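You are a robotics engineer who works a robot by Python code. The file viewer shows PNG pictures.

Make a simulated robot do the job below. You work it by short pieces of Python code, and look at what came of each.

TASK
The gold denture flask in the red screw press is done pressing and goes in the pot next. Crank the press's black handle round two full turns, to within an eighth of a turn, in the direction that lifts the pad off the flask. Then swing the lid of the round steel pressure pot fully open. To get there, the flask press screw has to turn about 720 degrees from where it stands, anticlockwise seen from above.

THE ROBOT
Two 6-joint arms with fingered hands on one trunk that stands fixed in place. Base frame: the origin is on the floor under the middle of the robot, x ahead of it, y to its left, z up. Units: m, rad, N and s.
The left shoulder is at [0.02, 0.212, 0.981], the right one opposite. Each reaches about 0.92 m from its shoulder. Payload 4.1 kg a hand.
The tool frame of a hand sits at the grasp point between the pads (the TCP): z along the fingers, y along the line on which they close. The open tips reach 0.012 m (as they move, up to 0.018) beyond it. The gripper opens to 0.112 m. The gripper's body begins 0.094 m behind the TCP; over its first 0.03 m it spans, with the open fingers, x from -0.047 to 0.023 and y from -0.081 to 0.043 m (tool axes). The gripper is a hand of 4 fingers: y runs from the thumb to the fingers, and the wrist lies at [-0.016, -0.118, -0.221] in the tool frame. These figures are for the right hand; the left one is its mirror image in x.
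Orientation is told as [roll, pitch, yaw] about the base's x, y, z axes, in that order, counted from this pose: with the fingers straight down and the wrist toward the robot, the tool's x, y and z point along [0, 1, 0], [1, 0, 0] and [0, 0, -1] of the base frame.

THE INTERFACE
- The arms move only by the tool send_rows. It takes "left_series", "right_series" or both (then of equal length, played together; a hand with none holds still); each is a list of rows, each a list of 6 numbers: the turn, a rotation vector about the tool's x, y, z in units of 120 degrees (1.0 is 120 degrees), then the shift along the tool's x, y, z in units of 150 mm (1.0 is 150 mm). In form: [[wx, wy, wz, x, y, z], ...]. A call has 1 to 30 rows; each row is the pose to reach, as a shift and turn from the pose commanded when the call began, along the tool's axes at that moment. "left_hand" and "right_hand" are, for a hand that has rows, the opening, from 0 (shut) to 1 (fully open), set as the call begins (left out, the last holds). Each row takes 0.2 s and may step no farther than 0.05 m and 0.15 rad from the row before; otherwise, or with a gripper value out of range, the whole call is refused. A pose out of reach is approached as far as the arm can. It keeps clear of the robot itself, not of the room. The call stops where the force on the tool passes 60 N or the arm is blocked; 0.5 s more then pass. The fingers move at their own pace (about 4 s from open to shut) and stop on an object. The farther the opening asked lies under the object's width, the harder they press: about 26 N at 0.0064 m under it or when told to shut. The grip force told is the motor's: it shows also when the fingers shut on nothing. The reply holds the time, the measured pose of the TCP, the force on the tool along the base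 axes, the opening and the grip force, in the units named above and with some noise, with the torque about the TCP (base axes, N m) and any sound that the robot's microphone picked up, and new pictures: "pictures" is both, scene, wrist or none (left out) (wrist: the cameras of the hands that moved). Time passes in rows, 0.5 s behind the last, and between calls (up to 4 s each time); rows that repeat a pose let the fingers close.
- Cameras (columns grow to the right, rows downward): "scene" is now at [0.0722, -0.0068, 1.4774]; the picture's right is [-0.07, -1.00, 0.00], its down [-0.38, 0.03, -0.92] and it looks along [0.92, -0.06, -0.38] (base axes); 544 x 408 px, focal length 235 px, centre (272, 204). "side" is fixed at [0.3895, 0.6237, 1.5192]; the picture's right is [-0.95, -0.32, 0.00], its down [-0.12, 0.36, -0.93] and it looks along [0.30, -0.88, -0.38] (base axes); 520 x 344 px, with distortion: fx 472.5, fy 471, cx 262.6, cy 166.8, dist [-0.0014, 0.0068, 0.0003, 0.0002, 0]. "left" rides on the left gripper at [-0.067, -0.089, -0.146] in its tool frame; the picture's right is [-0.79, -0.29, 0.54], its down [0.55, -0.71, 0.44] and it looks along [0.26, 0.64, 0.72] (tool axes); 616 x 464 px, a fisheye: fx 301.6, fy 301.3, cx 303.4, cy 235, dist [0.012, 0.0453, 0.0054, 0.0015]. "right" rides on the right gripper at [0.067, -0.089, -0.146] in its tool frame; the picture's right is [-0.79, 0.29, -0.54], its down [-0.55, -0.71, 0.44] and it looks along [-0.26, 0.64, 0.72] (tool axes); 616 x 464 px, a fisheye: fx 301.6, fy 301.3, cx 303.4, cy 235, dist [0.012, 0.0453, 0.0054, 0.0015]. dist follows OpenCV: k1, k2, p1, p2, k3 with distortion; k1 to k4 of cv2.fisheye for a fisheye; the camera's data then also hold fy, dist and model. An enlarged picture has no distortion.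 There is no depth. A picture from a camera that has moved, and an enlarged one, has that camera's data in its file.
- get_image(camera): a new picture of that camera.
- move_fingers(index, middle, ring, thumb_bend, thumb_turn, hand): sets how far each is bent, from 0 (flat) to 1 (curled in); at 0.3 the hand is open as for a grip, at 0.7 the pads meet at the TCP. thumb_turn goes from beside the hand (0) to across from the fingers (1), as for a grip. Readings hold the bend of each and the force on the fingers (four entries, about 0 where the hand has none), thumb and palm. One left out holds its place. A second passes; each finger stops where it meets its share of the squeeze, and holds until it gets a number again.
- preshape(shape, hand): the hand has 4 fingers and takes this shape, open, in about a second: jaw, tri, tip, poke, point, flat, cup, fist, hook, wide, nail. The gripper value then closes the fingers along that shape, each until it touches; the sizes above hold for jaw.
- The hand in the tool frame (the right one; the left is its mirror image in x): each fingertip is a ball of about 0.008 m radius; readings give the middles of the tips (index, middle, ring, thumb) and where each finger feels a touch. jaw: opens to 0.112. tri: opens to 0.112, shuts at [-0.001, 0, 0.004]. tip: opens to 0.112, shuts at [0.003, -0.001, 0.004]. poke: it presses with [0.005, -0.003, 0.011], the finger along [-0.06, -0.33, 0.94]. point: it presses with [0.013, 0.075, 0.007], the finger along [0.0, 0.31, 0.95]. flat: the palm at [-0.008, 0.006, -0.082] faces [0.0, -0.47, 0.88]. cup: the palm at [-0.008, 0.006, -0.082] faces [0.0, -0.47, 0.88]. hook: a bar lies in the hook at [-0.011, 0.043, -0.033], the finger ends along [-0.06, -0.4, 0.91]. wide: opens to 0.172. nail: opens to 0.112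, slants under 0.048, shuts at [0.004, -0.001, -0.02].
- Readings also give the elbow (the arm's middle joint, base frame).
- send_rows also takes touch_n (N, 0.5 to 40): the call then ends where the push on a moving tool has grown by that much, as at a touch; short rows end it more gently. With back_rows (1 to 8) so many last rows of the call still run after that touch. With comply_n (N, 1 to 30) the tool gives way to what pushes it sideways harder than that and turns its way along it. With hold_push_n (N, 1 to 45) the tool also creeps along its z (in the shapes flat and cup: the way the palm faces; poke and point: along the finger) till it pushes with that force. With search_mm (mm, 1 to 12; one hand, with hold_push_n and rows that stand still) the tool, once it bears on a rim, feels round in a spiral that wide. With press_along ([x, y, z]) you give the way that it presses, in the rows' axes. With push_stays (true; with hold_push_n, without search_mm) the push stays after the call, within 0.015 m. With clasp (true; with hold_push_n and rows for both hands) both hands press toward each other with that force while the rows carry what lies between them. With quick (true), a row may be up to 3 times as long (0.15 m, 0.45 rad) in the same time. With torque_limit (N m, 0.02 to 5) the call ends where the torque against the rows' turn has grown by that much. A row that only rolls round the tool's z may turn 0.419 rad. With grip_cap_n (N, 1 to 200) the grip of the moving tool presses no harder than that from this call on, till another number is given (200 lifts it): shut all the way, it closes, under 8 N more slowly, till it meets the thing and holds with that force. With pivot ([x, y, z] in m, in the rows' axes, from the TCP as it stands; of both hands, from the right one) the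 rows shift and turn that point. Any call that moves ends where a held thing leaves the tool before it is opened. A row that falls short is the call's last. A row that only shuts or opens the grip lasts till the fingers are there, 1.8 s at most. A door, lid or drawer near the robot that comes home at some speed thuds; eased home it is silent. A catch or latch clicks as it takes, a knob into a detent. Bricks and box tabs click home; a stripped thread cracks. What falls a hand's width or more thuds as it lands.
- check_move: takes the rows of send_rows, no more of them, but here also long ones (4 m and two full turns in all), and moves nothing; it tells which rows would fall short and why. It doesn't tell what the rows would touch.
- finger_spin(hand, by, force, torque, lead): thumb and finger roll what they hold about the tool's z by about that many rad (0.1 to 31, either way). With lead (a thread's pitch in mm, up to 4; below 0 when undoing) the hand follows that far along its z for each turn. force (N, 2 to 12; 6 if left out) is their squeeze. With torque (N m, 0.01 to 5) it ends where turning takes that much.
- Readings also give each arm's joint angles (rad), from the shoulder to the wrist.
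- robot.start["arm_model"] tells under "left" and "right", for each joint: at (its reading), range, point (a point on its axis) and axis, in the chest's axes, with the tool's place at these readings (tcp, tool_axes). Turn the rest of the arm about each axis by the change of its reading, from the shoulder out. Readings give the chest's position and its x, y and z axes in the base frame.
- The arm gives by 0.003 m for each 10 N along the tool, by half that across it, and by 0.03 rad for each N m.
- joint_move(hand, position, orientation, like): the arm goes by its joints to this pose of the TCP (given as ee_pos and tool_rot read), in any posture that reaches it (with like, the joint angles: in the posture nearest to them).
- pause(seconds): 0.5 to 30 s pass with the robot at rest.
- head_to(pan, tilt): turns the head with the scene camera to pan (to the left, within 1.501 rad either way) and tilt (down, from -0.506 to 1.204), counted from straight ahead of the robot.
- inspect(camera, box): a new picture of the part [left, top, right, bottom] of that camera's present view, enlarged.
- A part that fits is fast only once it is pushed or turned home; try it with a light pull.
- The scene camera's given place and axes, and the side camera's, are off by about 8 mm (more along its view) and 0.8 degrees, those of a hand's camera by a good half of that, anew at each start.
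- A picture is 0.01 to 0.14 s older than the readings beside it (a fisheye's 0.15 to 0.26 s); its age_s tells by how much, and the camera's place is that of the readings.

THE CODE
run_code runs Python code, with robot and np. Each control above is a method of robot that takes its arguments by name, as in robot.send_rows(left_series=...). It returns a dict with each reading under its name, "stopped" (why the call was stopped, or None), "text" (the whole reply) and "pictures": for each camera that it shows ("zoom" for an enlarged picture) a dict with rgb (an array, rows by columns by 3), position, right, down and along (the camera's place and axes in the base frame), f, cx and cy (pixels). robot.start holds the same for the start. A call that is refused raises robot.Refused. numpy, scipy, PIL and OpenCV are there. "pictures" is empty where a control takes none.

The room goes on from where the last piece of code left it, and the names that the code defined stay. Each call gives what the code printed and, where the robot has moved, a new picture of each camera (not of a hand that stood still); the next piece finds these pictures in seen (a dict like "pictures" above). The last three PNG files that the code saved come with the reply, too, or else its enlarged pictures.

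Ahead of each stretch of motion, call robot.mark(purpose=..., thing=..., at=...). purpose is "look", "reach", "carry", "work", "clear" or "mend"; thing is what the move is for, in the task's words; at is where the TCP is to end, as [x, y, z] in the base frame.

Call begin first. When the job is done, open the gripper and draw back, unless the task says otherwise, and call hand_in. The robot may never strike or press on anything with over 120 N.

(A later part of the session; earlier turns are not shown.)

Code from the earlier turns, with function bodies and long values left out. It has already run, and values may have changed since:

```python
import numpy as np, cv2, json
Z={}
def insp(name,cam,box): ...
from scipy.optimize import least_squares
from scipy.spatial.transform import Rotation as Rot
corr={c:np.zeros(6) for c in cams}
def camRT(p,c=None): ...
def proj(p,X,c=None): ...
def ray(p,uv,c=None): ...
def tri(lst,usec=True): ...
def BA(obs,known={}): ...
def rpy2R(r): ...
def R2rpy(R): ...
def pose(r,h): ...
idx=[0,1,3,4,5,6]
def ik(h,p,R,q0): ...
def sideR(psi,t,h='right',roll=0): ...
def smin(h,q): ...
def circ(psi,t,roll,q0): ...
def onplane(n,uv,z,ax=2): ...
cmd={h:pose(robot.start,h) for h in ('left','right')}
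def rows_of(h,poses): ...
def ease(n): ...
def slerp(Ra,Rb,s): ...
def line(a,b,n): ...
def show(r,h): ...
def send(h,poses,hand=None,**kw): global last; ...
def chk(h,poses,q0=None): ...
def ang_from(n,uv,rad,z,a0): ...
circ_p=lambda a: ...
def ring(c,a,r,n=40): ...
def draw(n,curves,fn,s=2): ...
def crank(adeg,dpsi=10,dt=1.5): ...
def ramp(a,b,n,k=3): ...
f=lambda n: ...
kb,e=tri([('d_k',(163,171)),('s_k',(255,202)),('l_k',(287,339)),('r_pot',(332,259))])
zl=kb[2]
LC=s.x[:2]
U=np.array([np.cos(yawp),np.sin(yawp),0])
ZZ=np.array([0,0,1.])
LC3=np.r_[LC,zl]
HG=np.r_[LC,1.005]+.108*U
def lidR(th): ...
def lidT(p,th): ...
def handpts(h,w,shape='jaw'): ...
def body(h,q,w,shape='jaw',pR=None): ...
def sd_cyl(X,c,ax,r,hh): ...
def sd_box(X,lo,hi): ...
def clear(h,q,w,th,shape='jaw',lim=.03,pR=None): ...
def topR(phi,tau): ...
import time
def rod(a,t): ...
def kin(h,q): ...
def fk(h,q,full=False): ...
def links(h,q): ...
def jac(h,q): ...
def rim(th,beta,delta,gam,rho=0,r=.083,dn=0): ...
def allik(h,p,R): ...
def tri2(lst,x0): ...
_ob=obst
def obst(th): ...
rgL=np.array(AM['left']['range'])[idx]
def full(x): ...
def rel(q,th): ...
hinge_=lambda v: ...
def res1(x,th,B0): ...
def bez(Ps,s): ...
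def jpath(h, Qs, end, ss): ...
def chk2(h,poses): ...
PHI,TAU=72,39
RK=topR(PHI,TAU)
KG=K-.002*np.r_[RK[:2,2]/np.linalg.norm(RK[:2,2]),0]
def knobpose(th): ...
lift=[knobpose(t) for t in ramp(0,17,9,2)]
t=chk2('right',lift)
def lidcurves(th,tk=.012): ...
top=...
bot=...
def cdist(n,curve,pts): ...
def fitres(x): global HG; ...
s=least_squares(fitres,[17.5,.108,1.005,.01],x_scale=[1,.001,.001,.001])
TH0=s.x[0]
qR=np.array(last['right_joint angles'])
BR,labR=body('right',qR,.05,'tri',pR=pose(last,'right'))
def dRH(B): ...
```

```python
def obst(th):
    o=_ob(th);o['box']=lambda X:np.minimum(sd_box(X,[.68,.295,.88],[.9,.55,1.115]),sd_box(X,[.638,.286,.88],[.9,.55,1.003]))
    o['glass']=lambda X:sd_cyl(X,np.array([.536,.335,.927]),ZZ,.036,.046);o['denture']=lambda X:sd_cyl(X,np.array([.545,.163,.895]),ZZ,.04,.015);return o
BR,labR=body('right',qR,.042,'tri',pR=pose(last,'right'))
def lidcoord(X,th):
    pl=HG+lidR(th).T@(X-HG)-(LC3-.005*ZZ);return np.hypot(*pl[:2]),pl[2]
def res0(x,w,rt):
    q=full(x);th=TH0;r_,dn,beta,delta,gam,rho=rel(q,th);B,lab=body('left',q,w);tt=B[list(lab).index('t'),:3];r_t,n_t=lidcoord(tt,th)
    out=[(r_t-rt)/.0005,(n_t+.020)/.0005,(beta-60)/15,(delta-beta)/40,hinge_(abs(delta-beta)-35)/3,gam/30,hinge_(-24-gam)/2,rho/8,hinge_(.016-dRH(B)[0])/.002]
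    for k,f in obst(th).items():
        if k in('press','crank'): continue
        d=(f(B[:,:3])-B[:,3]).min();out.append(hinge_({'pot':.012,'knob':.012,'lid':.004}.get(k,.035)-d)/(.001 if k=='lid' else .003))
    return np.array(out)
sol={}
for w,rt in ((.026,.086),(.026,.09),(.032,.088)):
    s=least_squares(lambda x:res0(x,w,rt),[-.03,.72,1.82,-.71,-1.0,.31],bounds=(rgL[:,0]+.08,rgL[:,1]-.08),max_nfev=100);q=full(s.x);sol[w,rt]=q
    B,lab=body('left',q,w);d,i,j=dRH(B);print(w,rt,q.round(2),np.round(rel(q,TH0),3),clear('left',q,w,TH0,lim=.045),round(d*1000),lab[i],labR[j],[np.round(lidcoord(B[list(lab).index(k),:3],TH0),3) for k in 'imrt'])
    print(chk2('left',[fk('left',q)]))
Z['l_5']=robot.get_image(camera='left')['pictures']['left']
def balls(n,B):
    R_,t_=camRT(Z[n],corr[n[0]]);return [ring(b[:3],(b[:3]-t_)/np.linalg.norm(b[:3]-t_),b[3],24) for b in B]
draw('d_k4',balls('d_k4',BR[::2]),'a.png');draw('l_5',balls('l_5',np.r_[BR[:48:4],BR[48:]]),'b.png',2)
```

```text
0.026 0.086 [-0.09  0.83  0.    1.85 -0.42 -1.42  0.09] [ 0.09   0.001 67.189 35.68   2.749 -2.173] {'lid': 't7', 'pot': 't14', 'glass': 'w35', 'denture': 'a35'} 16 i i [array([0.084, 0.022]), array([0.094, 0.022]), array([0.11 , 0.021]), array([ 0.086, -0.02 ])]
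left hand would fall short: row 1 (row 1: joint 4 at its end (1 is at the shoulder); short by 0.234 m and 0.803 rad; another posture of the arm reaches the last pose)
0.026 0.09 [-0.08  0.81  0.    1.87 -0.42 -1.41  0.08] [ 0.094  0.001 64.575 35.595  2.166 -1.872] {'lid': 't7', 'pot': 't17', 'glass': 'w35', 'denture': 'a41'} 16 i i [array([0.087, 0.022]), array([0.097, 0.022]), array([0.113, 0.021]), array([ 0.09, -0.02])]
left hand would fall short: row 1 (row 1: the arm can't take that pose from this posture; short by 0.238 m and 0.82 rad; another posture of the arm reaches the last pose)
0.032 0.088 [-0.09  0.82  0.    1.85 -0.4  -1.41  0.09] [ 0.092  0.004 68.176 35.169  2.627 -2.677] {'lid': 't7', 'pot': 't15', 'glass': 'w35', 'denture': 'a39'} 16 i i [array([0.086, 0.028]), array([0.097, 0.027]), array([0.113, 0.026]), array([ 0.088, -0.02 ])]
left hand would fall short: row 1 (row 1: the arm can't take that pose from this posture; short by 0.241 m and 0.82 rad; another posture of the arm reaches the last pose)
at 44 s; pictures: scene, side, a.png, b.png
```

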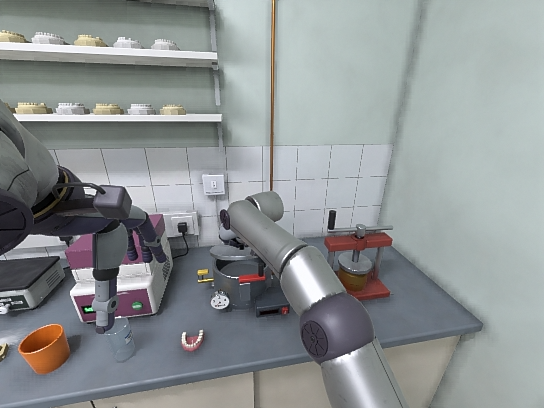

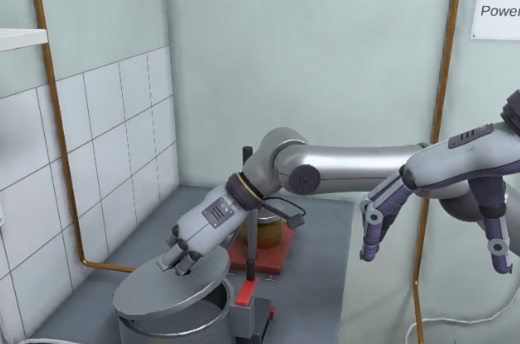

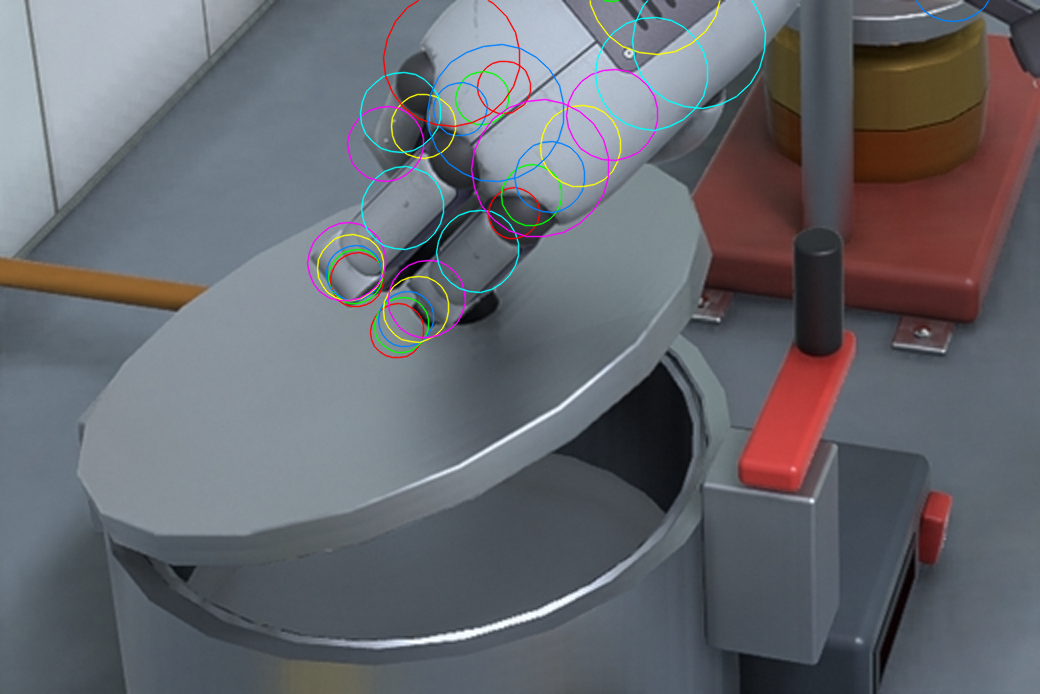

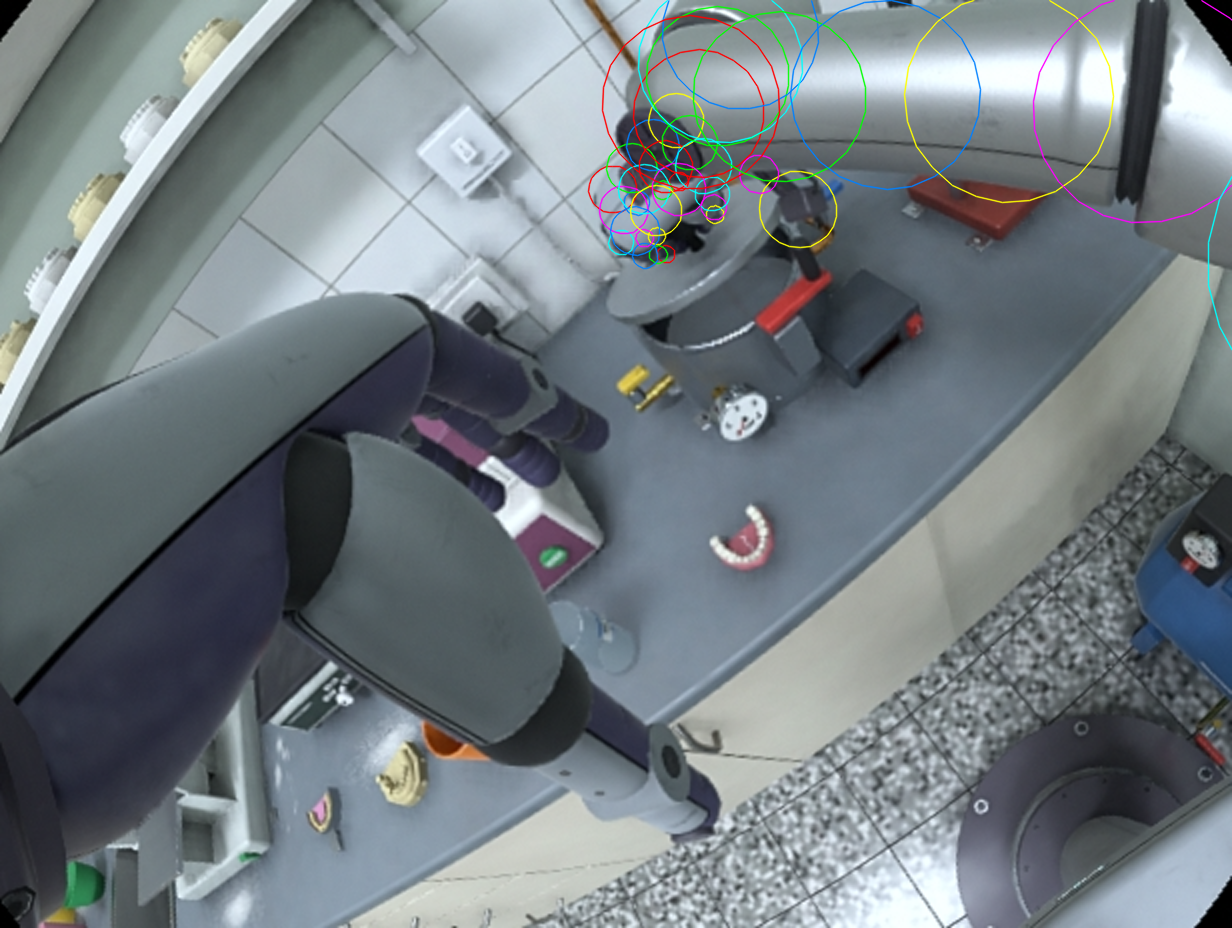

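```python
WL=.026
GL=rim(TH0,67,37,-4,rho=-2,r=.090,dn=.001)
qG,e=ik('left',*GL,sol[.026,.086]);B,lab=body('left',qG,WL);print(qG.round(2),clear('left',qG,WL,TH0,lim=.05),dRH(B)[0],[np.round(lidcoord(B[list(lab).index(k),:3],TH0),3) for k in 'imrt'])
RA=rim(TH0,67,27,-16)[1];PA=GL[0]-.115*GL[1][:,2]+[0,0,.015]
qA,e=ik('left',PA,RA,qG);print('A',PA,qA.round(2),e)
qL=np.array(last['left_joint angles'])
for s in np.linspace(0,1,11):
    q=qL+(qA-qL)*s;B,lab=body('left',q,.112);print(fk('left',q)[0],clear('left',q,.112,TH0,lim=.07),round(1000*dRH(B)[0]))
ss=ramp(0,1,14,3);PB=GL[0]-.03*GL[1][:,2]
appL=[(bez([PA,PB-.04*GL[1][:,2],PB],s),slerp(RA,GL[1],s)) for s in ss];q=qA
for i,(p,R) in enumerate(appL):
    w=max(WL,.112-.026*.2*(i+1));q,e=ik('left',p,R,q);B,lab=body('left',q,w);print(i,p,round(w,3),clear('left',q,w,TH0,lim=.045),round(1000*dRH(B)[0]))
```

```text
[-0.08  0.76  0.    1.85 -0.46 -1.25  0.13] {'lid': 't7', 'pot': 't18', 'glass': 'w31'} 0.015117401201203511 [array([0.082, 0.022]), array([0.092, 0.021]), array([0.108, 0.021]), array([ 0.088, -0.02 ])]
A [0.6228 0.1728 1.1017] [-0.12  0.34  0.    2.16 -0.3  -0.92 -0.02] 4.445848004890407e-12
[0.3585 0.1597 1.2488] {} 123
[0.3956 0.1293 1.2285] {} 75
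[0.4305 0.1037 1.2081] {} 40
[0.4632 0.0836 1.1886] {} 12
[0.4941 0.0703 1.1708] {} 3
[0.5233 0.0647 1.155 ] {} 2
[0.5504 0.0676 1.1414] {} 14
[0.5751 0.0797 1.1297] {} 7
[0.5964 0.1015 1.1195] {} 10
[0.6128 0.1328 1.1103] {} 25
[0.6228 0.1728 1.1017] {} 60
0 [0.6248 0.1714 1.1001] 0.107 {} 59
1 [0.6287 0.1688 1.097 ] 0.102 {} 56
2 [0.6346 0.165  1.0926] 0.096 {} 52
3 [0.6404 0.1611 1.0884] 0.091 {} 48
4 [0.6462 0.1573 1.0844] 0.086 {} 45
5 [0.6519 0.1535 1.0807] 0.081 {} 43
6 [0.6575 0.1498 1.0771] 0.076 {} 41
7 [0.6631 0.1461 1.0738] 0.07 {} 40
8 [0.6687 0.1424 1.0708] 0.065 {'lid': 'i42', 'pot': 't44'} 37
9 [0.6742 0.1388 1.0679] 0.06 {'lid': 'i36', 'pot': 't37'} 34
10 [0.6796 0.1352 1.0653] 0.055 {'lid': 't29', 'pot': 't31'} 32
11 [0.685  0.1316 1.063 ] 0.05 {'lid': 't23', 'pot': 't27', 'glass': 'w40'} 29
12 [0.6885 0.1293 1.0615] 0.044 {'lid': 't19', 'pot': 't25', 'glass': 'w35'} 27
13 [0.6903 0.1281 1.0608] 0.039 {'lid': 't15', 'pot': 't25', 'glass': 'w33'} 27
at 44 s; pictures: none, as the robot has not moved
```

```python
pL0=fk('left',qL)[0]
def resA(x):
    q=full(x);out=[]
    ps=[];Rs=[]
    for s in np.linspace(0,1,9):
        qq=qL+(q-qL)*s;p,R=fk('left',qq);ps.append(p);Rs.append(R);out.append(hinge_(.085-dRH(body('left',qq,.112)[0])[0])/.005)
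    ps.append(PB);Rs.append(GL[1]);ln=np.linalg.norm(np.diff(ps,axis=0),axis=1).sum();an=sum(Rot.from_matrix(a.T@b).magnitude() for a,b in zip(Rs[:-1],Rs[1:]))
    out+=[(ln-np.linalg.norm(PB-pL0))/.02,(an-Rot.from_matrix(Rs[0].T@Rs[-1]).magnitude())/.15,hinge_(q[5]+.5)/.02,hinge_(.12-np.linalg.norm(ps[-2]-PB))/.01]
    return np.array(out)
s=least_squares(resA,qA[idx],max_nfev=200);qA=full(s.x);PA,RA=fk('left',qA);print(qA.round(2),PA,R2rpy(RA),s.fun.round(1),smin('left',qA))
for s in np.linspace(0,1,11):
    q=qL+(qA-qL)*s;B,lab=body('left',q,.112);print(fk('left',q)[0],clear('left',q,.112,TH0,lim=.07),round(1000*dRH(B)[0]))
ss=ramp(0,1,15,3)
appL=[(bez([PA,PB-.05*GL[1][:,2],PB],s),slerp(RA,GL[1],s)) for s in ss];q=qA
for i,(p,R) in enumerate(appL):
    w=max(WL,.112-.026*.2*(i+1));q,e=ik('left',p,R,q);B,lab=body('left',q,w);print(i,p,q.round(2),round(w,3),clear('left',q,w,TH0,lim=.045),round(1000*dRH(B)[0]))
```

```text
[-0.02 -0.1   0.    2.3  -0.98 -0.5   0.74] [0.4948 0.1943 1.1688] [-0.3769 -0.7446 -0.2139] [0.  0.  0.2 0.6 0.  0.  0.  0.  0.  2.1 0.4 0.2 0. ] 0.04040547128815365
[0.3585 0.1597 1.2488] {} 123
[0.393  0.1599 1.2392] {} 101
[0.4238 0.1622 1.2299] {} 88
[0.4502 0.1657 1.2206] {} 82
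[0.4719 0.1701 1.2115] {} 83
[0.4885 0.1747 1.2024] {} 87
[0.4999 0.1792 1.1936] {} 91
[0.5061 0.1834 1.1854] {} 96
[0.5071 0.1873 1.1782] {} 100
[0.5033 0.1909 1.1725] {} 104
[0.4948 0.1943 1.1688] {} 108
0 [0.5027 0.1923 1.164 ] [-0.03 -0.08  0.    2.29 -0.92 -0.51  0.69] 0.107 {} 108
1 [0.5181 0.1883 1.1549] [-0.04 -0.02  0.    2.28 -0.83 -0.55  0.59] 0.102 {} 110
2 [0.54   0.1824 1.1421] [-0.04  0.05  0.    2.26 -0.73 -0.62  0.48] 0.096 {} 114
3 [0.5605 0.1766 1.1301] [-0.05  0.13  0.    2.24 -0.66 -0.7   0.4 ] 0.091 {} 99
4 [0.5797 0.171  1.119 ] [-0.05  0.2   0.    2.21 -0.61 -0.77  0.34] 0.086 {} 82
5 [0.5975 0.1656 1.1089] [-0.05  0.27  0.    2.19 -0.58 -0.84  0.3 ] 0.081 {} 68
6 [0.6139 0.1604 1.0997] [-0.05  0.34  0.    2.16 -0.55 -0.91  0.26] 0.076 {} 57
7 [0.6289 0.1553 1.0914] [-0.05  0.4   0.    2.13 -0.54 -0.97  0.23] 0.07 {} 49
8 [0.6426 0.1503 1.084 ] [-0.05  0.46  0.    2.1  -0.52 -1.03  0.21] 0.065 {} 44
9 [0.6549 0.1456 1.0775] [-0.05  0.51  0.    2.07 -0.51 -1.09  0.19] 0.06 {} 42
10 [0.6658 0.141  1.072 ] [-0.05  0.56  0.    2.04 -0.5  -1.14  0.17] 0.055 {'lid': 'i38'} 38
11 [0.6753 0.1365 1.0673] [-0.05  0.61  0.    2.01 -0.49 -1.19  0.16] 0.05 {'lid': 'i30', 'pot': 't38'} 34
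12 [0.6835 0.1322 1.0636] [-0.05  0.65  0.    1.98 -0.48 -1.24  0.14] 0.044 {'lid': 't22', 'pot': 't30', 'glass': 'w40'} 30
13 [0.6882 0.1295 1.0616] [-0.06  0.68  0.    1.96 -0.48 -1.27  0.13] 0.039 {'lid': 't17', 'pot': 't27', 'glass': 'w35'} 28
14 [0.6903 0.1281 1.0608] [-0.06  0.69  0.    1.95 -0.48 -1.28  0.13] 0.034 {'lid': 't13', 'pot': 't27', 'glass': 'w33'} 28
at 44 s; pictures: none, as the robot has not moved
```

```python
robot.mark(purpose='reach',thing="the rim of the pressure pot's lid",at=list(GL[0]))
r=robot.joint_move(hand='left',position=[float(v) for v in PA],orientation=[float(v) for v in R2rpy(RA)],like=[float(v) for v in qA])
cmd['left']=(PA,RA);last=r;show(r,'left')
t=chk2('left',appL+[GL]);print(t)
if not r['stopped'] and 'every row' in t and np.allclose(r['left_joint angles'],qA,atol=.1):
    r=send('left',appL,hand=WL/.112)
    print(r['right_contact_force'],r['right_gripper_width'])
    insp('d_k5','side',[100,215,290,344]);insp('l_k5','left',[220,170,440,390]);insp('r_k5','right',[120,40,380,300])
```

```text
t 46.5 stopped None 
 pos [0.4956 0.195  1.169 ] err mm [0.8 0.7 0.2] rot err [ 0.005 -0.002  0.002]
  contact_force [0.1, -0.2, -0.7]
  torque [-0.01, 0.05, -0.01]
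  gripper_width 0.1117
  grip_force 0.1
  bend [0.3, 0.3, 0.3, 0.3, 0.97]
  finger forces [0.0, 0.0, 0.0, 0.0, 0.1, 0.0]
  fingertips [[-0.0126, 0.0618, 0.0042], [0.0107, 0.0644, 0.004], [0.0345, 0.0644, 0.0004], [-0.0002, -0.0641, 0.0023]]
  joint angles [-0.023, -0.105, 0.0, 2.295, -0.974, -0.492, 0.737]
  | right_touch: [[0.0043, 0.008, 0.0038], [-0.0093, 0.0158, 0.0031], -, [-0.003, -0.0127, -0.0013]]
every row is in reach
t 50.0 stopped None 
 pos [0.6913 0.1285 1.06  ] err mm [ 1.   0.4 -0.8] rot err [-0.004 -0.003 -0.002]
  contact_force [-0.4, -0.2, -0.5]
  torque [-0.01, 0.02, -0.02]
  gripper_width 0.0256
  grip_force 0.1
  bend [0.61, 0.61, 0.61, 0.61, 1.0]
  finger forces [0.0, 0.0, 0.0, 0.0, 0.0, 0.0]
  fingertips [[-0.0075, 0.0206, 0.0037], [0.0111, 0.0208, 0.0043], [0.0307, 0.0205, 0.0005], [-0.0003, -0.0221, 0.0032]]
  joint angles [-0.054, 0.696, 0.0, 1.953, -0.482, -1.292, 0.133]
  | right_touch: [[0.0052, 0.0084, 0.0039], [-0.0099, 0.016, 0.002], -, [-0.0028, -0.0126, -0.0009]]
  | left joints allow a turn about the tool's z of: [2.967, -2.618]
[1.5, 1.4, -10.6] 0.0194
at 50 s; pictures: scene, left, side, 117_zoom.png, 118_zoom.png, 119_zoom.png
```

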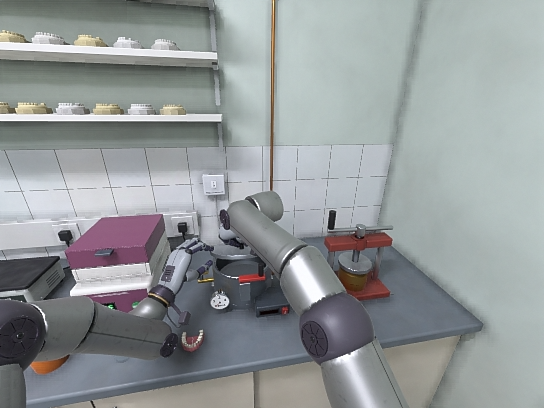

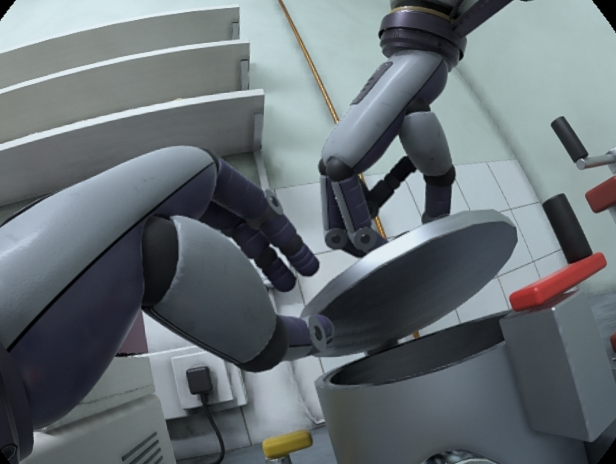

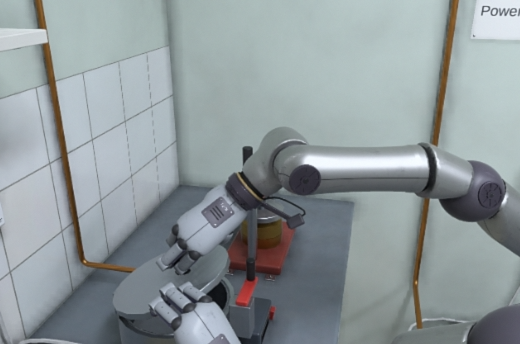

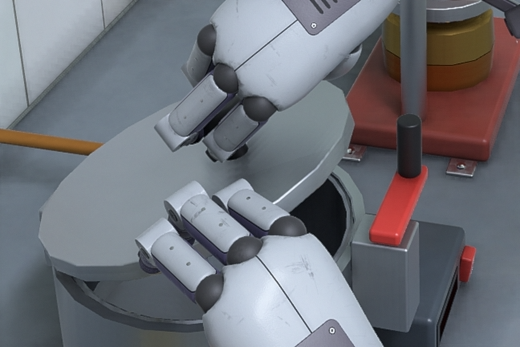

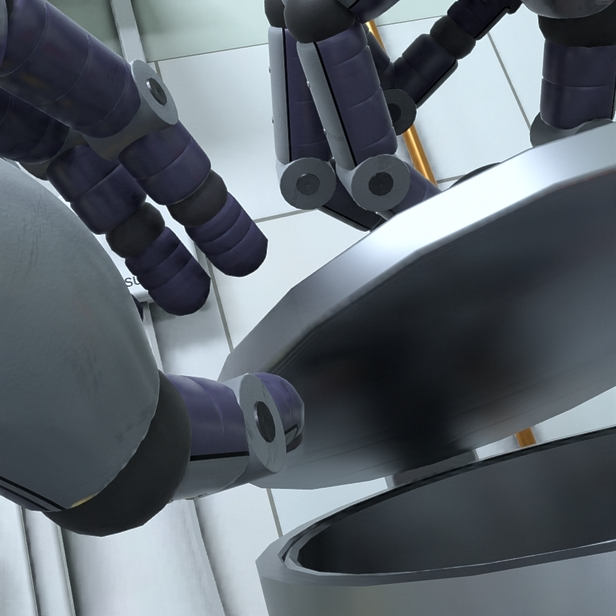

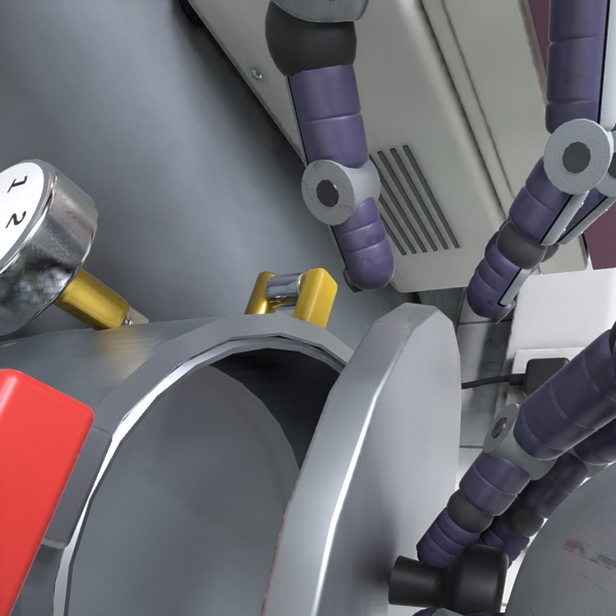

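```python
TTIP=np.array([0,-.022,.003])
def thumbpose(th,beta,delta,gam,rho,rt=.085,nt=-.012):
    p,R=rim(th,beta,delta,gam,rho,r=rt,dn=nt);return p-R@TTIP,R
def res2(x,th,xp,qp):
    p,R=thumbpose(th,*x[:4]);q=full(x[4:]);pp,RR=fk('left',q);beta,delta,gam,rho=x[:4];B,lab=body('left',q,WL)
    out=list((pp-p)/.0003)+list(Rot.from_matrix(RR@R.T).as_rotvec()/.002)
    out+=[(beta-65)/2,(delta-beta)/25,hinge_(abs(delta-beta)-32)/3,gam/20,hinge_(gam-30)/2,rho/6,hinge_(.03-smin('left',q))/.002,hinge_(.74-q[3])/.02]
    out+=list((x[:4]-xp)/14)+list((x[4:]-qp)*2.0)
    for k,f in obst(th).items():
        if k in('lid','press','crank'): continue
        d=(f(B[:,:3])-B[:,3]).min();out.append(hinge_((.012 if k in('pot','knob') else .045 if th>25 else .03)-d)/.003)
    return np.array(out)
KF=[np.r_[TH0,65,37,-4,-2]];qp=qG[idx]
for th in (30,45,60,75,90,100,110,120):
    xp=KF[-1][1:];s=least_squares(lambda x:res2(x,th,xp,qp),np.r_[xp,qp],x_scale=[10]*4+[.1]*6,max_nfev=120);qp=s.x[4:];KF.append(np.r_[th,s.x[:4]])
    B,lab=body('left',full(qp),WL)
    print(KF[-1].round(),qp.round(2),round(smin('left',full(qp)),3),clear('left',full(qp),WL,th,lim=.05),[np.round(lidcoord(B[list(lab).index(k),:3],th),3) for k in 'imr'])
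KF=np.array(KF)
from scipy.interpolate import PchipInterpolator as PI
KI=PI(KF[:,0],KF[:,1:])
def swing(th,**k): return thumbpose(th,*KI(th),**k)
print(chk2('left',[GL]+[swing(t) for t in np.arange(20,121,5)]))
```

```text
[30. 65. 41.  2. -0.] [-0.1   0.7   1.75 -0.49 -1.03  0.34] 0.1 {'lid': 't-2', 'knob': 'i48'} [array([0.082, 0.031]), array([0.09 , 0.031]), array([0.105, 0.031])]
[45. 65. 45.  7.  0.] [-0.12  0.68  1.6  -0.5  -0.76  0.57] 0.078 {'lid': 't-2'} [array([0.087, 0.031]), array([0.093, 0.031]), array([0.107, 0.03 ])]
[60. 65. 47. 14.  0.] [-0.15  0.71  1.39 -0.52 -0.47  0.81] 0.051 {'lid': 't-2'} [array([0.092, 0.03 ]), array([0.097, 0.03 ]), array([0.11 , 0.029])]
[75. 65. 54. 23.  1.] [-0.16  0.79  1.16 -0.53 -0.25  1.05] 0.03 {'lid': 't-2'} [array([0.1  , 0.028]), array([0.103, 0.028]), array([0.113, 0.027])]
[90. 64. 72. 34. 10.] [-0.15  0.92  0.95 -0.44 -0.22  1.22] 0.028 {'lid': 't-2', 'box': 'w41'} [array([0.11 , 0.023]), array([0.108, 0.025]), array([0.113, 0.026])]
[100.  67. 104.  35.  12.] [-0.16  1.03  0.81 -0.11 -0.23  1.45] 0.029 {'lid': 't-2', 'box': 'w39'} [array([0.113, 0.022]), array([0.105, 0.025]), array([0.102, 0.026])]
[110.  77. 121.  29.  16.] [-0.14  1.14  0.69 -0.16 -0.23  1.77] 0.029 {'lid': 't-2', 'box': 'w39'} [array([0.112, 0.022]), array([0.102, 0.027]), array([0.097, 0.03 ])]
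[120.  87. 133.  21.  10.] [-0.12  1.21  0.65 -0.45 -0.2   2.4 ] 0.024 {'lid': 't-2', 'pot': 'a32', 'yellow': 'w45', 'box': 'w35'} [array([0.106, 0.026]), array([0.094, 0.029]), array([0.088, 0.031])]
every row is in reach
at 50 s; pictures: scene, side
```

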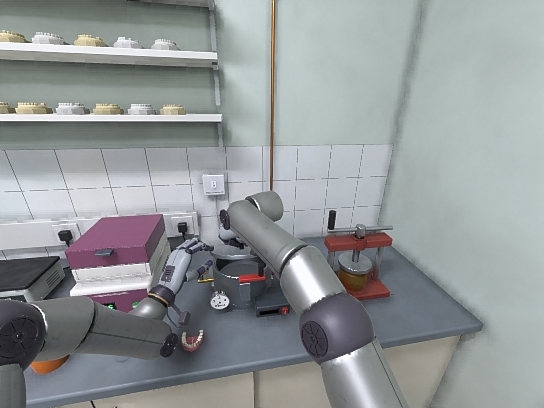

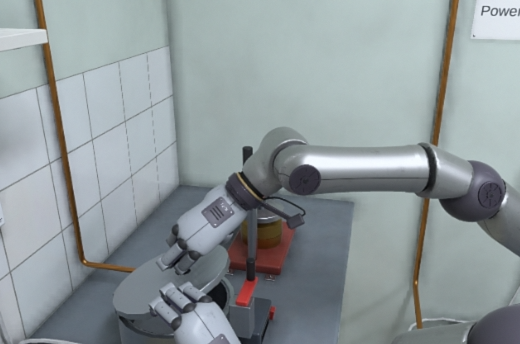

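```python
WL=.02;TTIP=np.array([0,-.019,.003])
G1=thumbpose(TH0,65,37,-4,-2,rt=.086,nt=-.0185);G2=thumbpose(TH0,65,37,-4,-2,rt=.085,nt=-.0105)
for g in (G1,G2):
    q,e=ik('left',*g,qG);B,lab=body('left',q,WL);print(dRH(B)[0],clear('left',q,WL,TH0,lim=.04))
c0=cmd['left'];ins=[(bez([c0[0],G1[0],G1[0],G2[0]],s),G2[1]) for s in ramp(0,1,8,3)]
t=chk2('left',ins);print(t);assert 'every row' in t
robot.mark(purpose='reach',thing="the rim of the pressure pot's lid",at=list(G2[0]))
r=send('left',ins,hand=WL/.112)
print('right',r['right_contact_force'],r['right_gripper_width'],r['right_finger forces'])
insp('l_k6','left',[220,170,440,390]);insp('r_k6','right',[120,40,380,300])
```

```text
0.013678583200651264 {'lid': 't5', 'pot': 't20', 'glass': 'w35'}
0.009064297836380603 {'lid': 't-3', 'pot': 't27', 'glass': 'w38'}
every row is in reach
t 51.8 stopped None 
 pos [0.7163 0.1076 1.0597] err mm [ 1.1 -0.6  0.2] rot err [-0.004 -0.    -0.002]
  contact_force [-0.1, -0.3, -0.9]
  torque [0.01, 0.06, 0.01]
  gripper_width 0.0206
  grip_force 0.0
  bend [0.62, 0.63, 0.63, 0.62, 1.0]
  finger forces [0.0, 0.0, 0.0, 0.0, 0.6, 0.1]
  fingertips [[-0.0086, 0.0183, 0.0053], [0.0114, 0.0178, 0.0059], [0.0297, 0.0178, 0.0006], [-0.0002, -0.0193, 0.0027]]
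  joint angles [-0.093, 0.757, 0.0, 1.841, -0.45, -1.237, 0.14]
  | left_touch: [-, -, -, [-0.0003, -0.0108, 0.0031]]
  | right_touch: [[0.0058, 0.0073, 0.0035], [-0.0098, 0.0159, 0.0034], -, [-0.0043, -0.0129, -0.0014]]
  | left joints allow a turn about the tool's z of: [2.793, -2.618]
right [4.1, 1.1, -11.1] 0.02 [6.4, 11.4, 0.0, 0.0, 17.1, 0.0]
at 52 s; pictures: scene, left, side, 125_zoom.png, 126_zoom.png
```

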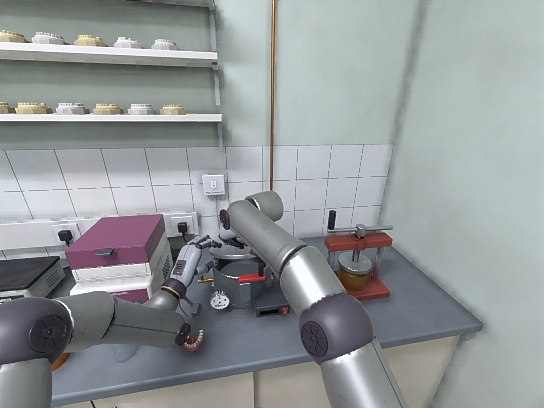

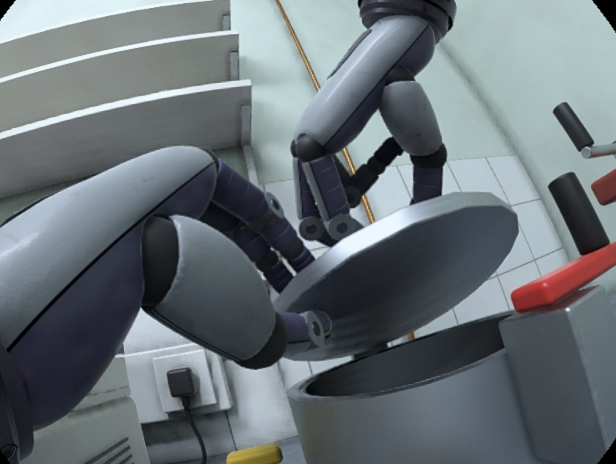

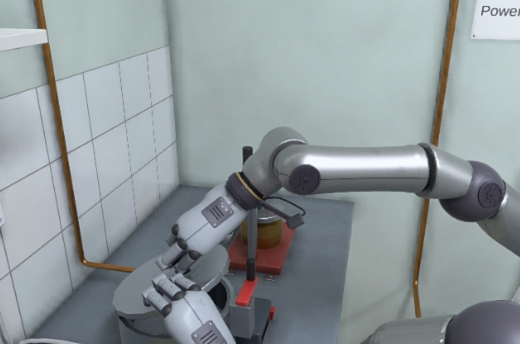

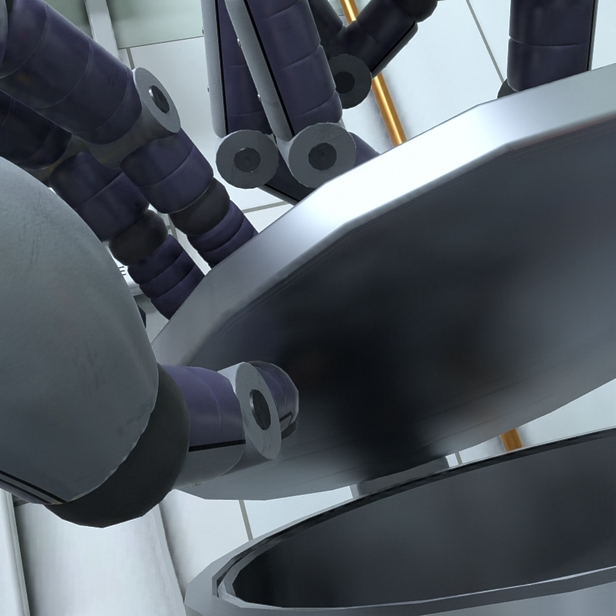

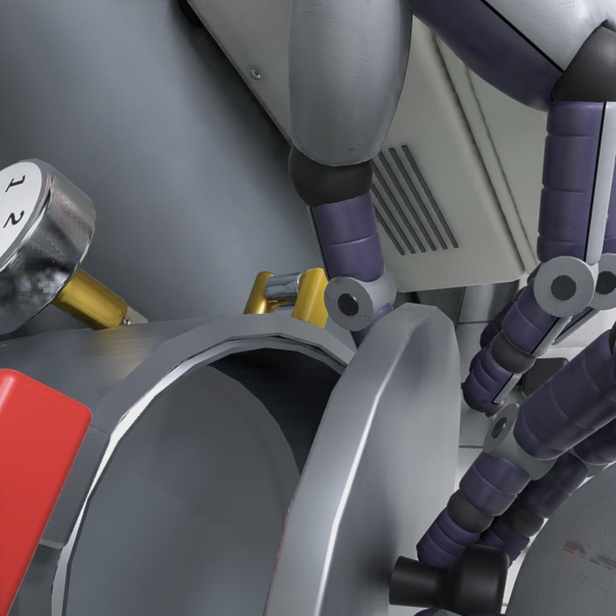

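```python
qLn=np.array(last['left_joint angles']);BL,labL=body('left',qLn,WL,pR=pose(last,'left'))
def dBB(A,B): return (np.linalg.norm(A[:,None,:3]-B[None,:,:3],axis=2)-A[:,None,3]-B[None,:,3]).min()
c0=cmd['right'];RE=topR(50,25);PE=np.array([.54,-.13,1.19])
ss=ramp(0,1,15,4);Ps=[c0[0],c0[0]+[-.04,.0,.05],c0[0]+[-.12,-.06,.1],PE]
outR=[(bez(Ps,s),slerp(c0[1],RE,s*s*(3-2*s))) for s in ss];q=np.array(last['right_joint angles']);ok=True
for p,R in outR:
    q,e=ik('right',p,R,q);d=dBB(body('right',q,.04,'tri',(p,R))[0],BL);print(p,q.round(2),round(e,4),round(smin('right',q),3),clear('right',q,.04,TH0-1,'tri',pR=(p,R)),round(1000*d));ok&=d>.006 and smin('right',q)>.018
t=chk2('right',outR);print(t);assert ok and 'every row' in t
robot.mark(purpose='clear',thing="the knob on the pressure pot's lid",at=list(PE))
r=send('right',[c0],hand=.04/.112)
print('left',r['left_contact_force'],r['left_gripper_width'],r['left_finger forces'],r['left_fingertips'])
if not r['stopped'] and r['left_gripper_width']<.032 and max(r['right_finger forces'])<2:
    r=send('right',outR)
    print('left',r['left_contact_force'],r['left_gripper_width'],r['left_finger forces'],r['left_fingertips'])
insp('l_k7','left',[220,170,440,390]);insp('d_k7','side',[100,215,290,344])
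```

```text
[0.73   0.0312 1.0772] [-0.54  0.97  0.    0.71 -0.32  0.78 -0.96] 0.0 0.033 {'lid': 'i9', 'knob': 'm3'} 10
[0.7246 0.0306 1.0835] [-0.55  0.95  0.    0.74 -0.33  0.77 -0.95] 0.0 0.035 {'lid': 'i14', 'knob': 'm1'} 14
[0.7158 0.0285 1.0928] [-0.56  0.91  0.    0.79 -0.35  0.77 -0.91] 0.0 0.037 {'lid': 'i20', 'knob': 'm4'} 20
[0.7028 0.0236 1.105 ] [-0.57  0.86  0.    0.85 -0.37  0.77 -0.85] 0.0 0.04 {'lid': 'i29', 'knob': 'm13'} 30
[0.6885 0.0164 1.117 ] [-0.59  0.81  0.    0.91 -0.4   0.78 -0.77] 0.0 0.043 {'knob': 'm26'} 44
[0.6732 0.0069 1.1286] [-0.59  0.75  0.    0.97 -0.43  0.79 -0.69] 0.0 0.046 {} 61
[ 0.6569 -0.0048  1.1396] [-0.6   0.7   0.    1.04 -0.46  0.8  -0.61] 0.0 0.049 {} 81
[ 0.6399 -0.0186  1.1499] [-0.61  0.64  0.    1.1  -0.48  0.82 -0.54] 0.0 0.052 {} 102
[ 0.6223 -0.0345  1.1595] [-0.61  0.58  0.    1.16 -0.49  0.84 -0.47] 0.0 0.055 {} 126
[ 0.6042 -0.0524  1.1682] [-0.61  0.51  0.    1.22 -0.5   0.86 -0.42] 0.0 0.058 {} 151
[ 0.5859 -0.0723  1.1759] [-0.61  0.45  0.    1.28 -0.51  0.87 -0.38] 0.0 0.061 {} 177
[ 0.5675 -0.094   1.1825] [-0.6   0.38  0.    1.34 -0.51  0.88 -0.36] 0.0 0.064 {} 204
[ 0.5537 -0.1115  1.1866] [-0.59  0.32  0.    1.39 -0.5   0.89 -0.36] 0.0 0.066 {} 226
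[ 0.5445 -0.1237  1.189 ] [-0.58  0.29  0.    1.42 -0.49  0.89 -0.36] 0.0 0.067 {} 240
[ 0.54 -0.13  1.19] [-0.57  0.27  0.    1.43 -0.49  0.89 -0.37] 0.0 0.068 {} 245
every row is in reach
t 53.9 stopped None 
 pos [0.7311 0.0303 1.0743] err mm [-1.5 -1.   0.2] rot err [-0.001 -0.001  0.003]
  contact_force [-0.3, 1.1, 0.4]
  torque [-0.01, -0.02, 0.0]
  gripper_width 0.0402
  grip_force 0.0
  bend [0.55, 0.56, 0.94, 0.56, 1.0]
  finger forces [0.0, 0.0, 0.0, 0.1, 0.0, 0.1]
  fingertips [[0.0089, 0.0278, 0.0051], [-0.0106, 0.0274, 0.0041], [-0.027, -0.022, -0.0441], [0.0006, -0.0293, 0.0034]]
  joint angles [-0.539, 0.974, 0.0, 0.71, -0.316, 0.775, -0.972]
  | left_touch: [-, -, -, [0.0006, -0.0129, 0.0027]]
  | right joints allow a turn about the tool's z of: [0.175, 0.0]
left [-1.6, 0.2, -3.0] 0.0193 [0.0, 0.1, 0.0, 0.0, 3.9, 0.0] [[-0.0086, 0.0183, 0.0053], [0.0114, 0.0178, 0.0059], [0.0297, 0.0178, 0.0006], [-0.0006, -0.0197, 0.0039]]
t 57.4 stopped None 
 pos [ 0.5386 -0.131   1.1908] err mm [-1.4 -1.   0.8] rot err [-0.001 -0.001  0.004]
  contact_force [1.9, 0.5, -0.4]
  torque [-0.02, 0.01, 0.0]
  gripper_width 0.0402
  grip_force 0.0
  bend [0.55, 0.56, 0.94, 0.56, 1.0]
  finger forces [0.0, 0.0, 0.0, 0.1, 0.0, 0.0]
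  fingertips [[0.0089, 0.0278, 0.0051], [-0.0106, 0.0274, 0.0041], [-0.027, -0.022, -0.0441], [0.0006, -0.0293, 0.0034]]
  joint angles [-0.574, 0.265, 0.0, 1.436, -0.489, 0.892, -0.377]
  | left_touch: [-, -, -, [-0.0001, -0.0132, 0.0029]]
  | right joints allow a turn about the tool's z of: [2.443, -0.873]
left [-1.1, -0.5, -7.2] 0.02 [0.0, 0.0, 0.0, 0.0, 6.7, 0.0] [[-0.0086, 0.0183, 0.0053], [0.0114, 0.0178, 0.0059], [0.0297, 0.0178, 0.0006], [-0.0001, -0.018, 0.0033]]
at 57 s; pictures: scene, right, side, 131_zoom.png, 132_zoom.png
```

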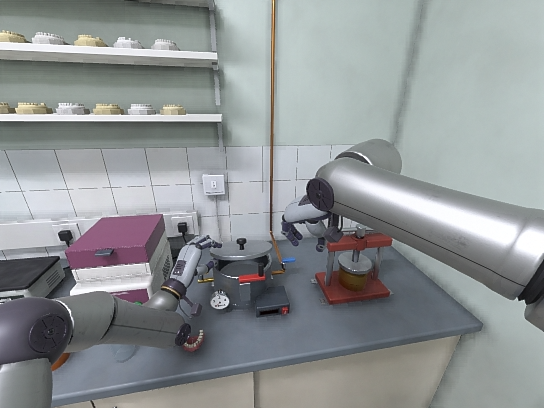

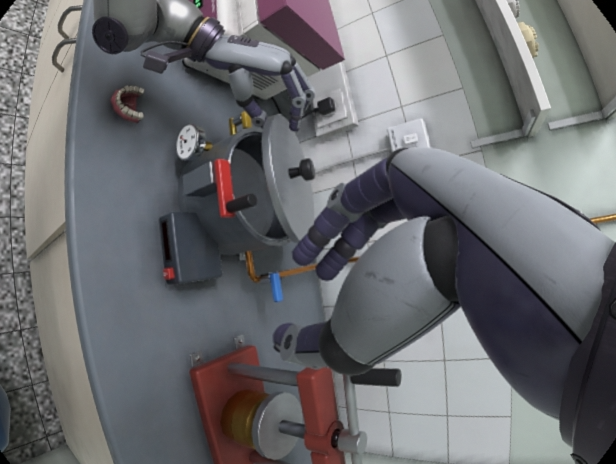

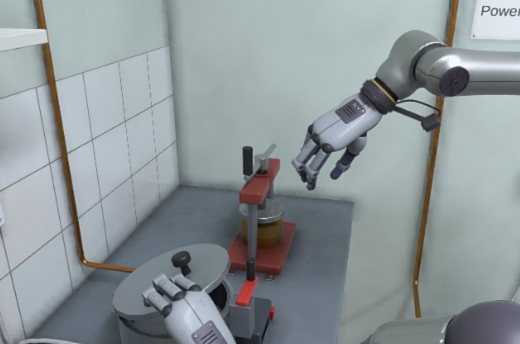

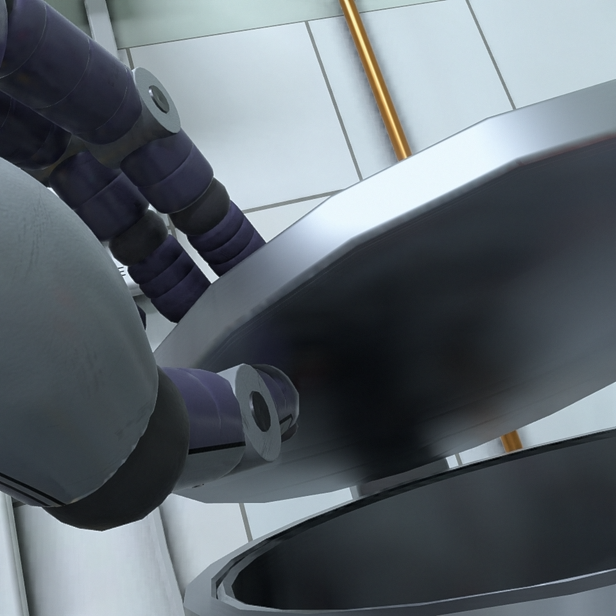

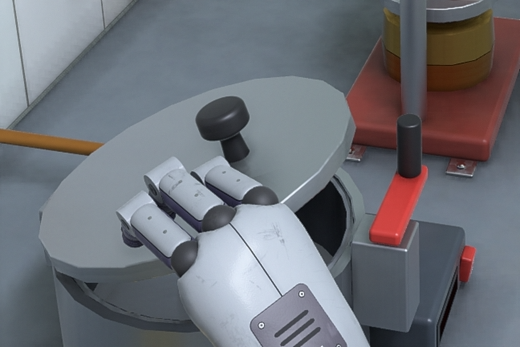

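```python
ths=np.array([TH0,32,47,62,77,90,102,114])
rtf=lambda th:np.interp(th,[TH0,50,85],[.085,.081,.073]);ntf=lambda th:np.interp(th,[TH0,80],[-.0105,-.0125])
hp,hl=handpts('left',WL);imid=list(hl).index('m')
def resk(x,th):
    p,R=thumbpose(th,*x[:4],rt=rtf(th),nt=ntf(th));q=full(x[4:]);pp,RR=fk('left',q);beta,delta,gam,rho=x[:4];B,lab=body('left',q,WL);o=obst(th)
    out=list((pp-p)/.0005)+list(Rot.from_matrix(RR@R.T).as_rotvec()/.003)
    out+=[(beta-65)/(1.5 if th<70 else 4),(delta-beta)/25,hinge_(abs(delta-beta)-32)/3,gam/25,hinge_(gam-33)/2,rho/6,hinge_(.025-smin('left',q))/.002,hinge_(.72-q[3])/.02,hinge_(lidcoord(B[imid,:3],th)[0]-.097)/.002]
    for k in ('box','glass'): out.append(hinge_((.045 if th>25 else .03)-(o[k](B[:,:3])-B[:,3]).min())/.003)
    return out
X0=[];q=qLn
for th in ths:
    q,e=ik('left',*thumbpose(th,*KI(th),rt=rtf(th),nt=ntf(th)),q);X0.append(np.r_[KI(th),q[idx]])
X0=np.array(X0)
def resall(x):
    X=np.r_[X0[:1],x.reshape(-1,10)];out=[]
    for th,xx in zip(ths[1:],X[1:]): out+=resk(xx,th)
    d=np.diff(X[:,:4],axis=0)/np.diff(ths)[:,None]*14
    return np.r_[out,(d/14).ravel(),(np.diff(d,axis=0)/4).ravel()]
t0=time.time();s=least_squares(resall,X0[1:].ravel(),x_scale=np.tile([10]*4+[.1]*6,len(ths)-1),max_nfev=25);print(time.time()-t0,s.cost)
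X=np.r_[X0[:1],s.x.reshape(-1,10)]
from scipy.interpolate import CubicSpline
KI2=CubicSpline(ths,X[:,:4],bc_type='natural')
def swing(th): return thumbpose(th,*KI2(th),rt=rtf(th),nt=ntf(th))
BR,labR=body('right',np.array(last['right_joint angles']),.04,'tri');q=qLn
for th in np.arange(20,116,8):
    q,e=ik('left',*swing(th),q);B,lab=body('left',q,WL)
    print(th,KI2(th).round(),q.round(2),round(e,4),round(smin('left',q),3),clear('left',q,WL,th,lim=.05),round(1000*dRH(B)[0]),[np.round(lidcoord(B[list(lab).index(k),:3],th),3).tolist() for k in 'imr'])
print(chk2('left',[swing(t) for t in np.arange(20,116,4)]))
```

```text
7.1712727546691895 35.772542366923915
20 [65. 39. -2. -2.] [-0.09  0.75  0.    1.83 -0.46 -1.21  0.19] 0.0 0.113 {'lid': 't-3', 'knob': 'i47', 'pot': 't33', 'glass': 'w38'} 245 [[0.08, 0.027], [0.089, 0.026], [0.104, 0.025]]
28 [65. 43.  3. -2.] [-0.08  0.74  0.    1.77 -0.51 -1.14  0.36] 0.0 0.107 {'lid': 't-3', 'knob': 'i49', 'glass': 'w41'} 237 [[0.082, 0.026], [0.09, 0.026], [0.103, 0.025]]
36 [65. 49.  9. -1.] [-0.08  0.74  0.    1.7  -0.53 -1.08  0.53] 0.0 0.102 {'lid': 't-3', 'glass': 'w49'} 232 [[0.086, 0.026], [0.091, 0.025], [0.103, 0.024]]
44 [65. 54. 14. -1.] [-0.08  0.76  0.    1.62 -0.52 -1.02  0.69] 0.0 0.098 {'lid': 't-3'} 229 [[0.089, 0.025], [0.092, 0.025], [0.103, 0.023]]
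52 [65. 60. 19. -1.] [-0.09  0.78  0.    1.54 -0.49 -0.95  0.84] 0.0 0.093 {'lid': 't-2', 'box': 'w50'} 227 [[0.091, 0.024], [0.093, 0.023], [0.102, 0.022]]
60 [65. 66. 24. -1.] [-0.11  0.8   0.    1.46 -0.44 -0.86  0.99] 0.0 0.088 {'lid': 't-2', 'box': 'w45'} 228 [[0.093, 0.023], [0.093, 0.022], [0.101, 0.02]]
68 [65. 73. 28. -1.] [-0.13  0.83  0.    1.36 -0.38 -0.75  1.12] 0.0 0.08 {'lid': 't-2', 'box': 'w44'} 232 [[0.094, 0.021], [0.092, 0.021], [0.098, 0.019]]
76 [65. 80. 31. -0.] [-0.14  0.86  0.    1.25 -0.32 -0.62  1.25] 0.0 0.07 {'lid': 't-1', 'box': 'w45'} 228 [[0.094, 0.02], [0.091, 0.02], [0.095, 0.018]]
84 [66. 88. 33.  1.] [-0.16  0.9   0.    1.13 -0.26 -0.48  1.38] 0.0 0.057 {'lid': 't-1', 'box': 'w45'} 220 [[0.094, 0.019], [0.089, 0.019], [0.091, 0.018]]
92 [69. 96. 33.  3.] [-0.16  0.96  0.    1.   -0.22 -0.34  1.51] 0.0 0.042 {'lid': 't-1', 'box': 'w44'} 217 [[0.095, 0.019], [0.088, 0.019], [0.088, 0.018]]
100 [ 72. 105.  33.   5.] [-0.16  1.02  0.    0.87 -0.22 -0.22  1.68] 0.0 0.029 {'lid': 't-1', 'box': 'w44'} 219 [[0.095, 0.018], [0.087, 0.02], [0.086, 0.019]]
108 [ 78. 115.  29.   8.] [-0.15  1.09  0.    0.77 -0.34 -0.18  1.96] 0.0 0.024 {'lid': 't-1', 'box': 'w40'} 230 [[0.094, 0.019], [0.085, 0.021], [0.083, 0.022]]
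every row is in reach
at 57 s; pictures: scene, side
```

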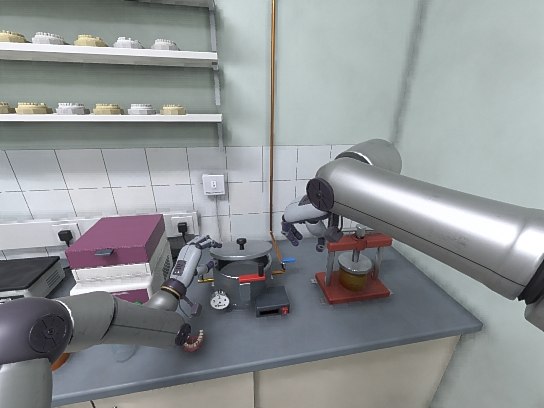

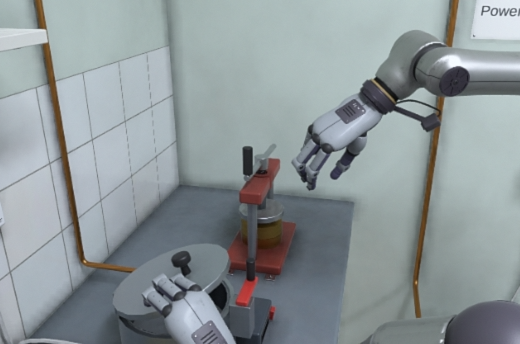

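```python
sw=[swing(t) for t in ramp(TH0,76,18,3)]
robot.mark(purpose='work',thing="the lid of the pressure pot",at=list(sw[-1][0]))
r=send('left',sw)
insp('d_k8','side',[60,170,260,344]);insp('s_k8','scene',[180,185,310,300]);insp('r_k8','right',[210,60,430,280])
draw('d_k8',lidcurves(76,.0104)[:3],'a.png');draw('s_k8',lidcurves(76,.0104)[:3],'b.png');draw('r_k8',lidcurves(76,.0104)[:3],'c.png',1.5)
```

```text
t 61.5 stopped None 
 pos [0.8182 0.1213 1.1474] err mm [-1.2  1.3  4.1] rot err [-0.002 -0.008  0.003]
  contact_force [-4.3, 0.5, -0.3]
  torque [0.04, 0.0, -0.07]
  gripper_width 0.0201
  grip_force 0.1
  bend [0.62, 0.63, 0.63, 0.63, 1.0]
  finger forces [0.0, 0.1, 0.1, 0.1, 4.6, 0.0]
  fingertips [[-0.0086, 0.0183, 0.0053], [0.0114, 0.0178, 0.0059], [0.0297, 0.0178, 0.0006], [-0.0005, -0.0178, 0.0035]]
  joint angles [-0.141, 0.859, 0.0, 1.258, -0.323, -0.632, 1.253]
  | left_touch: [-, -, -, [-0.0007, -0.0113, 0.0071]]
  | left joints allow a turn about the tool's z of: [1.047, -1.222]
at 61 s; pictures: scene, left, side, a.png, b.png, c.png
```

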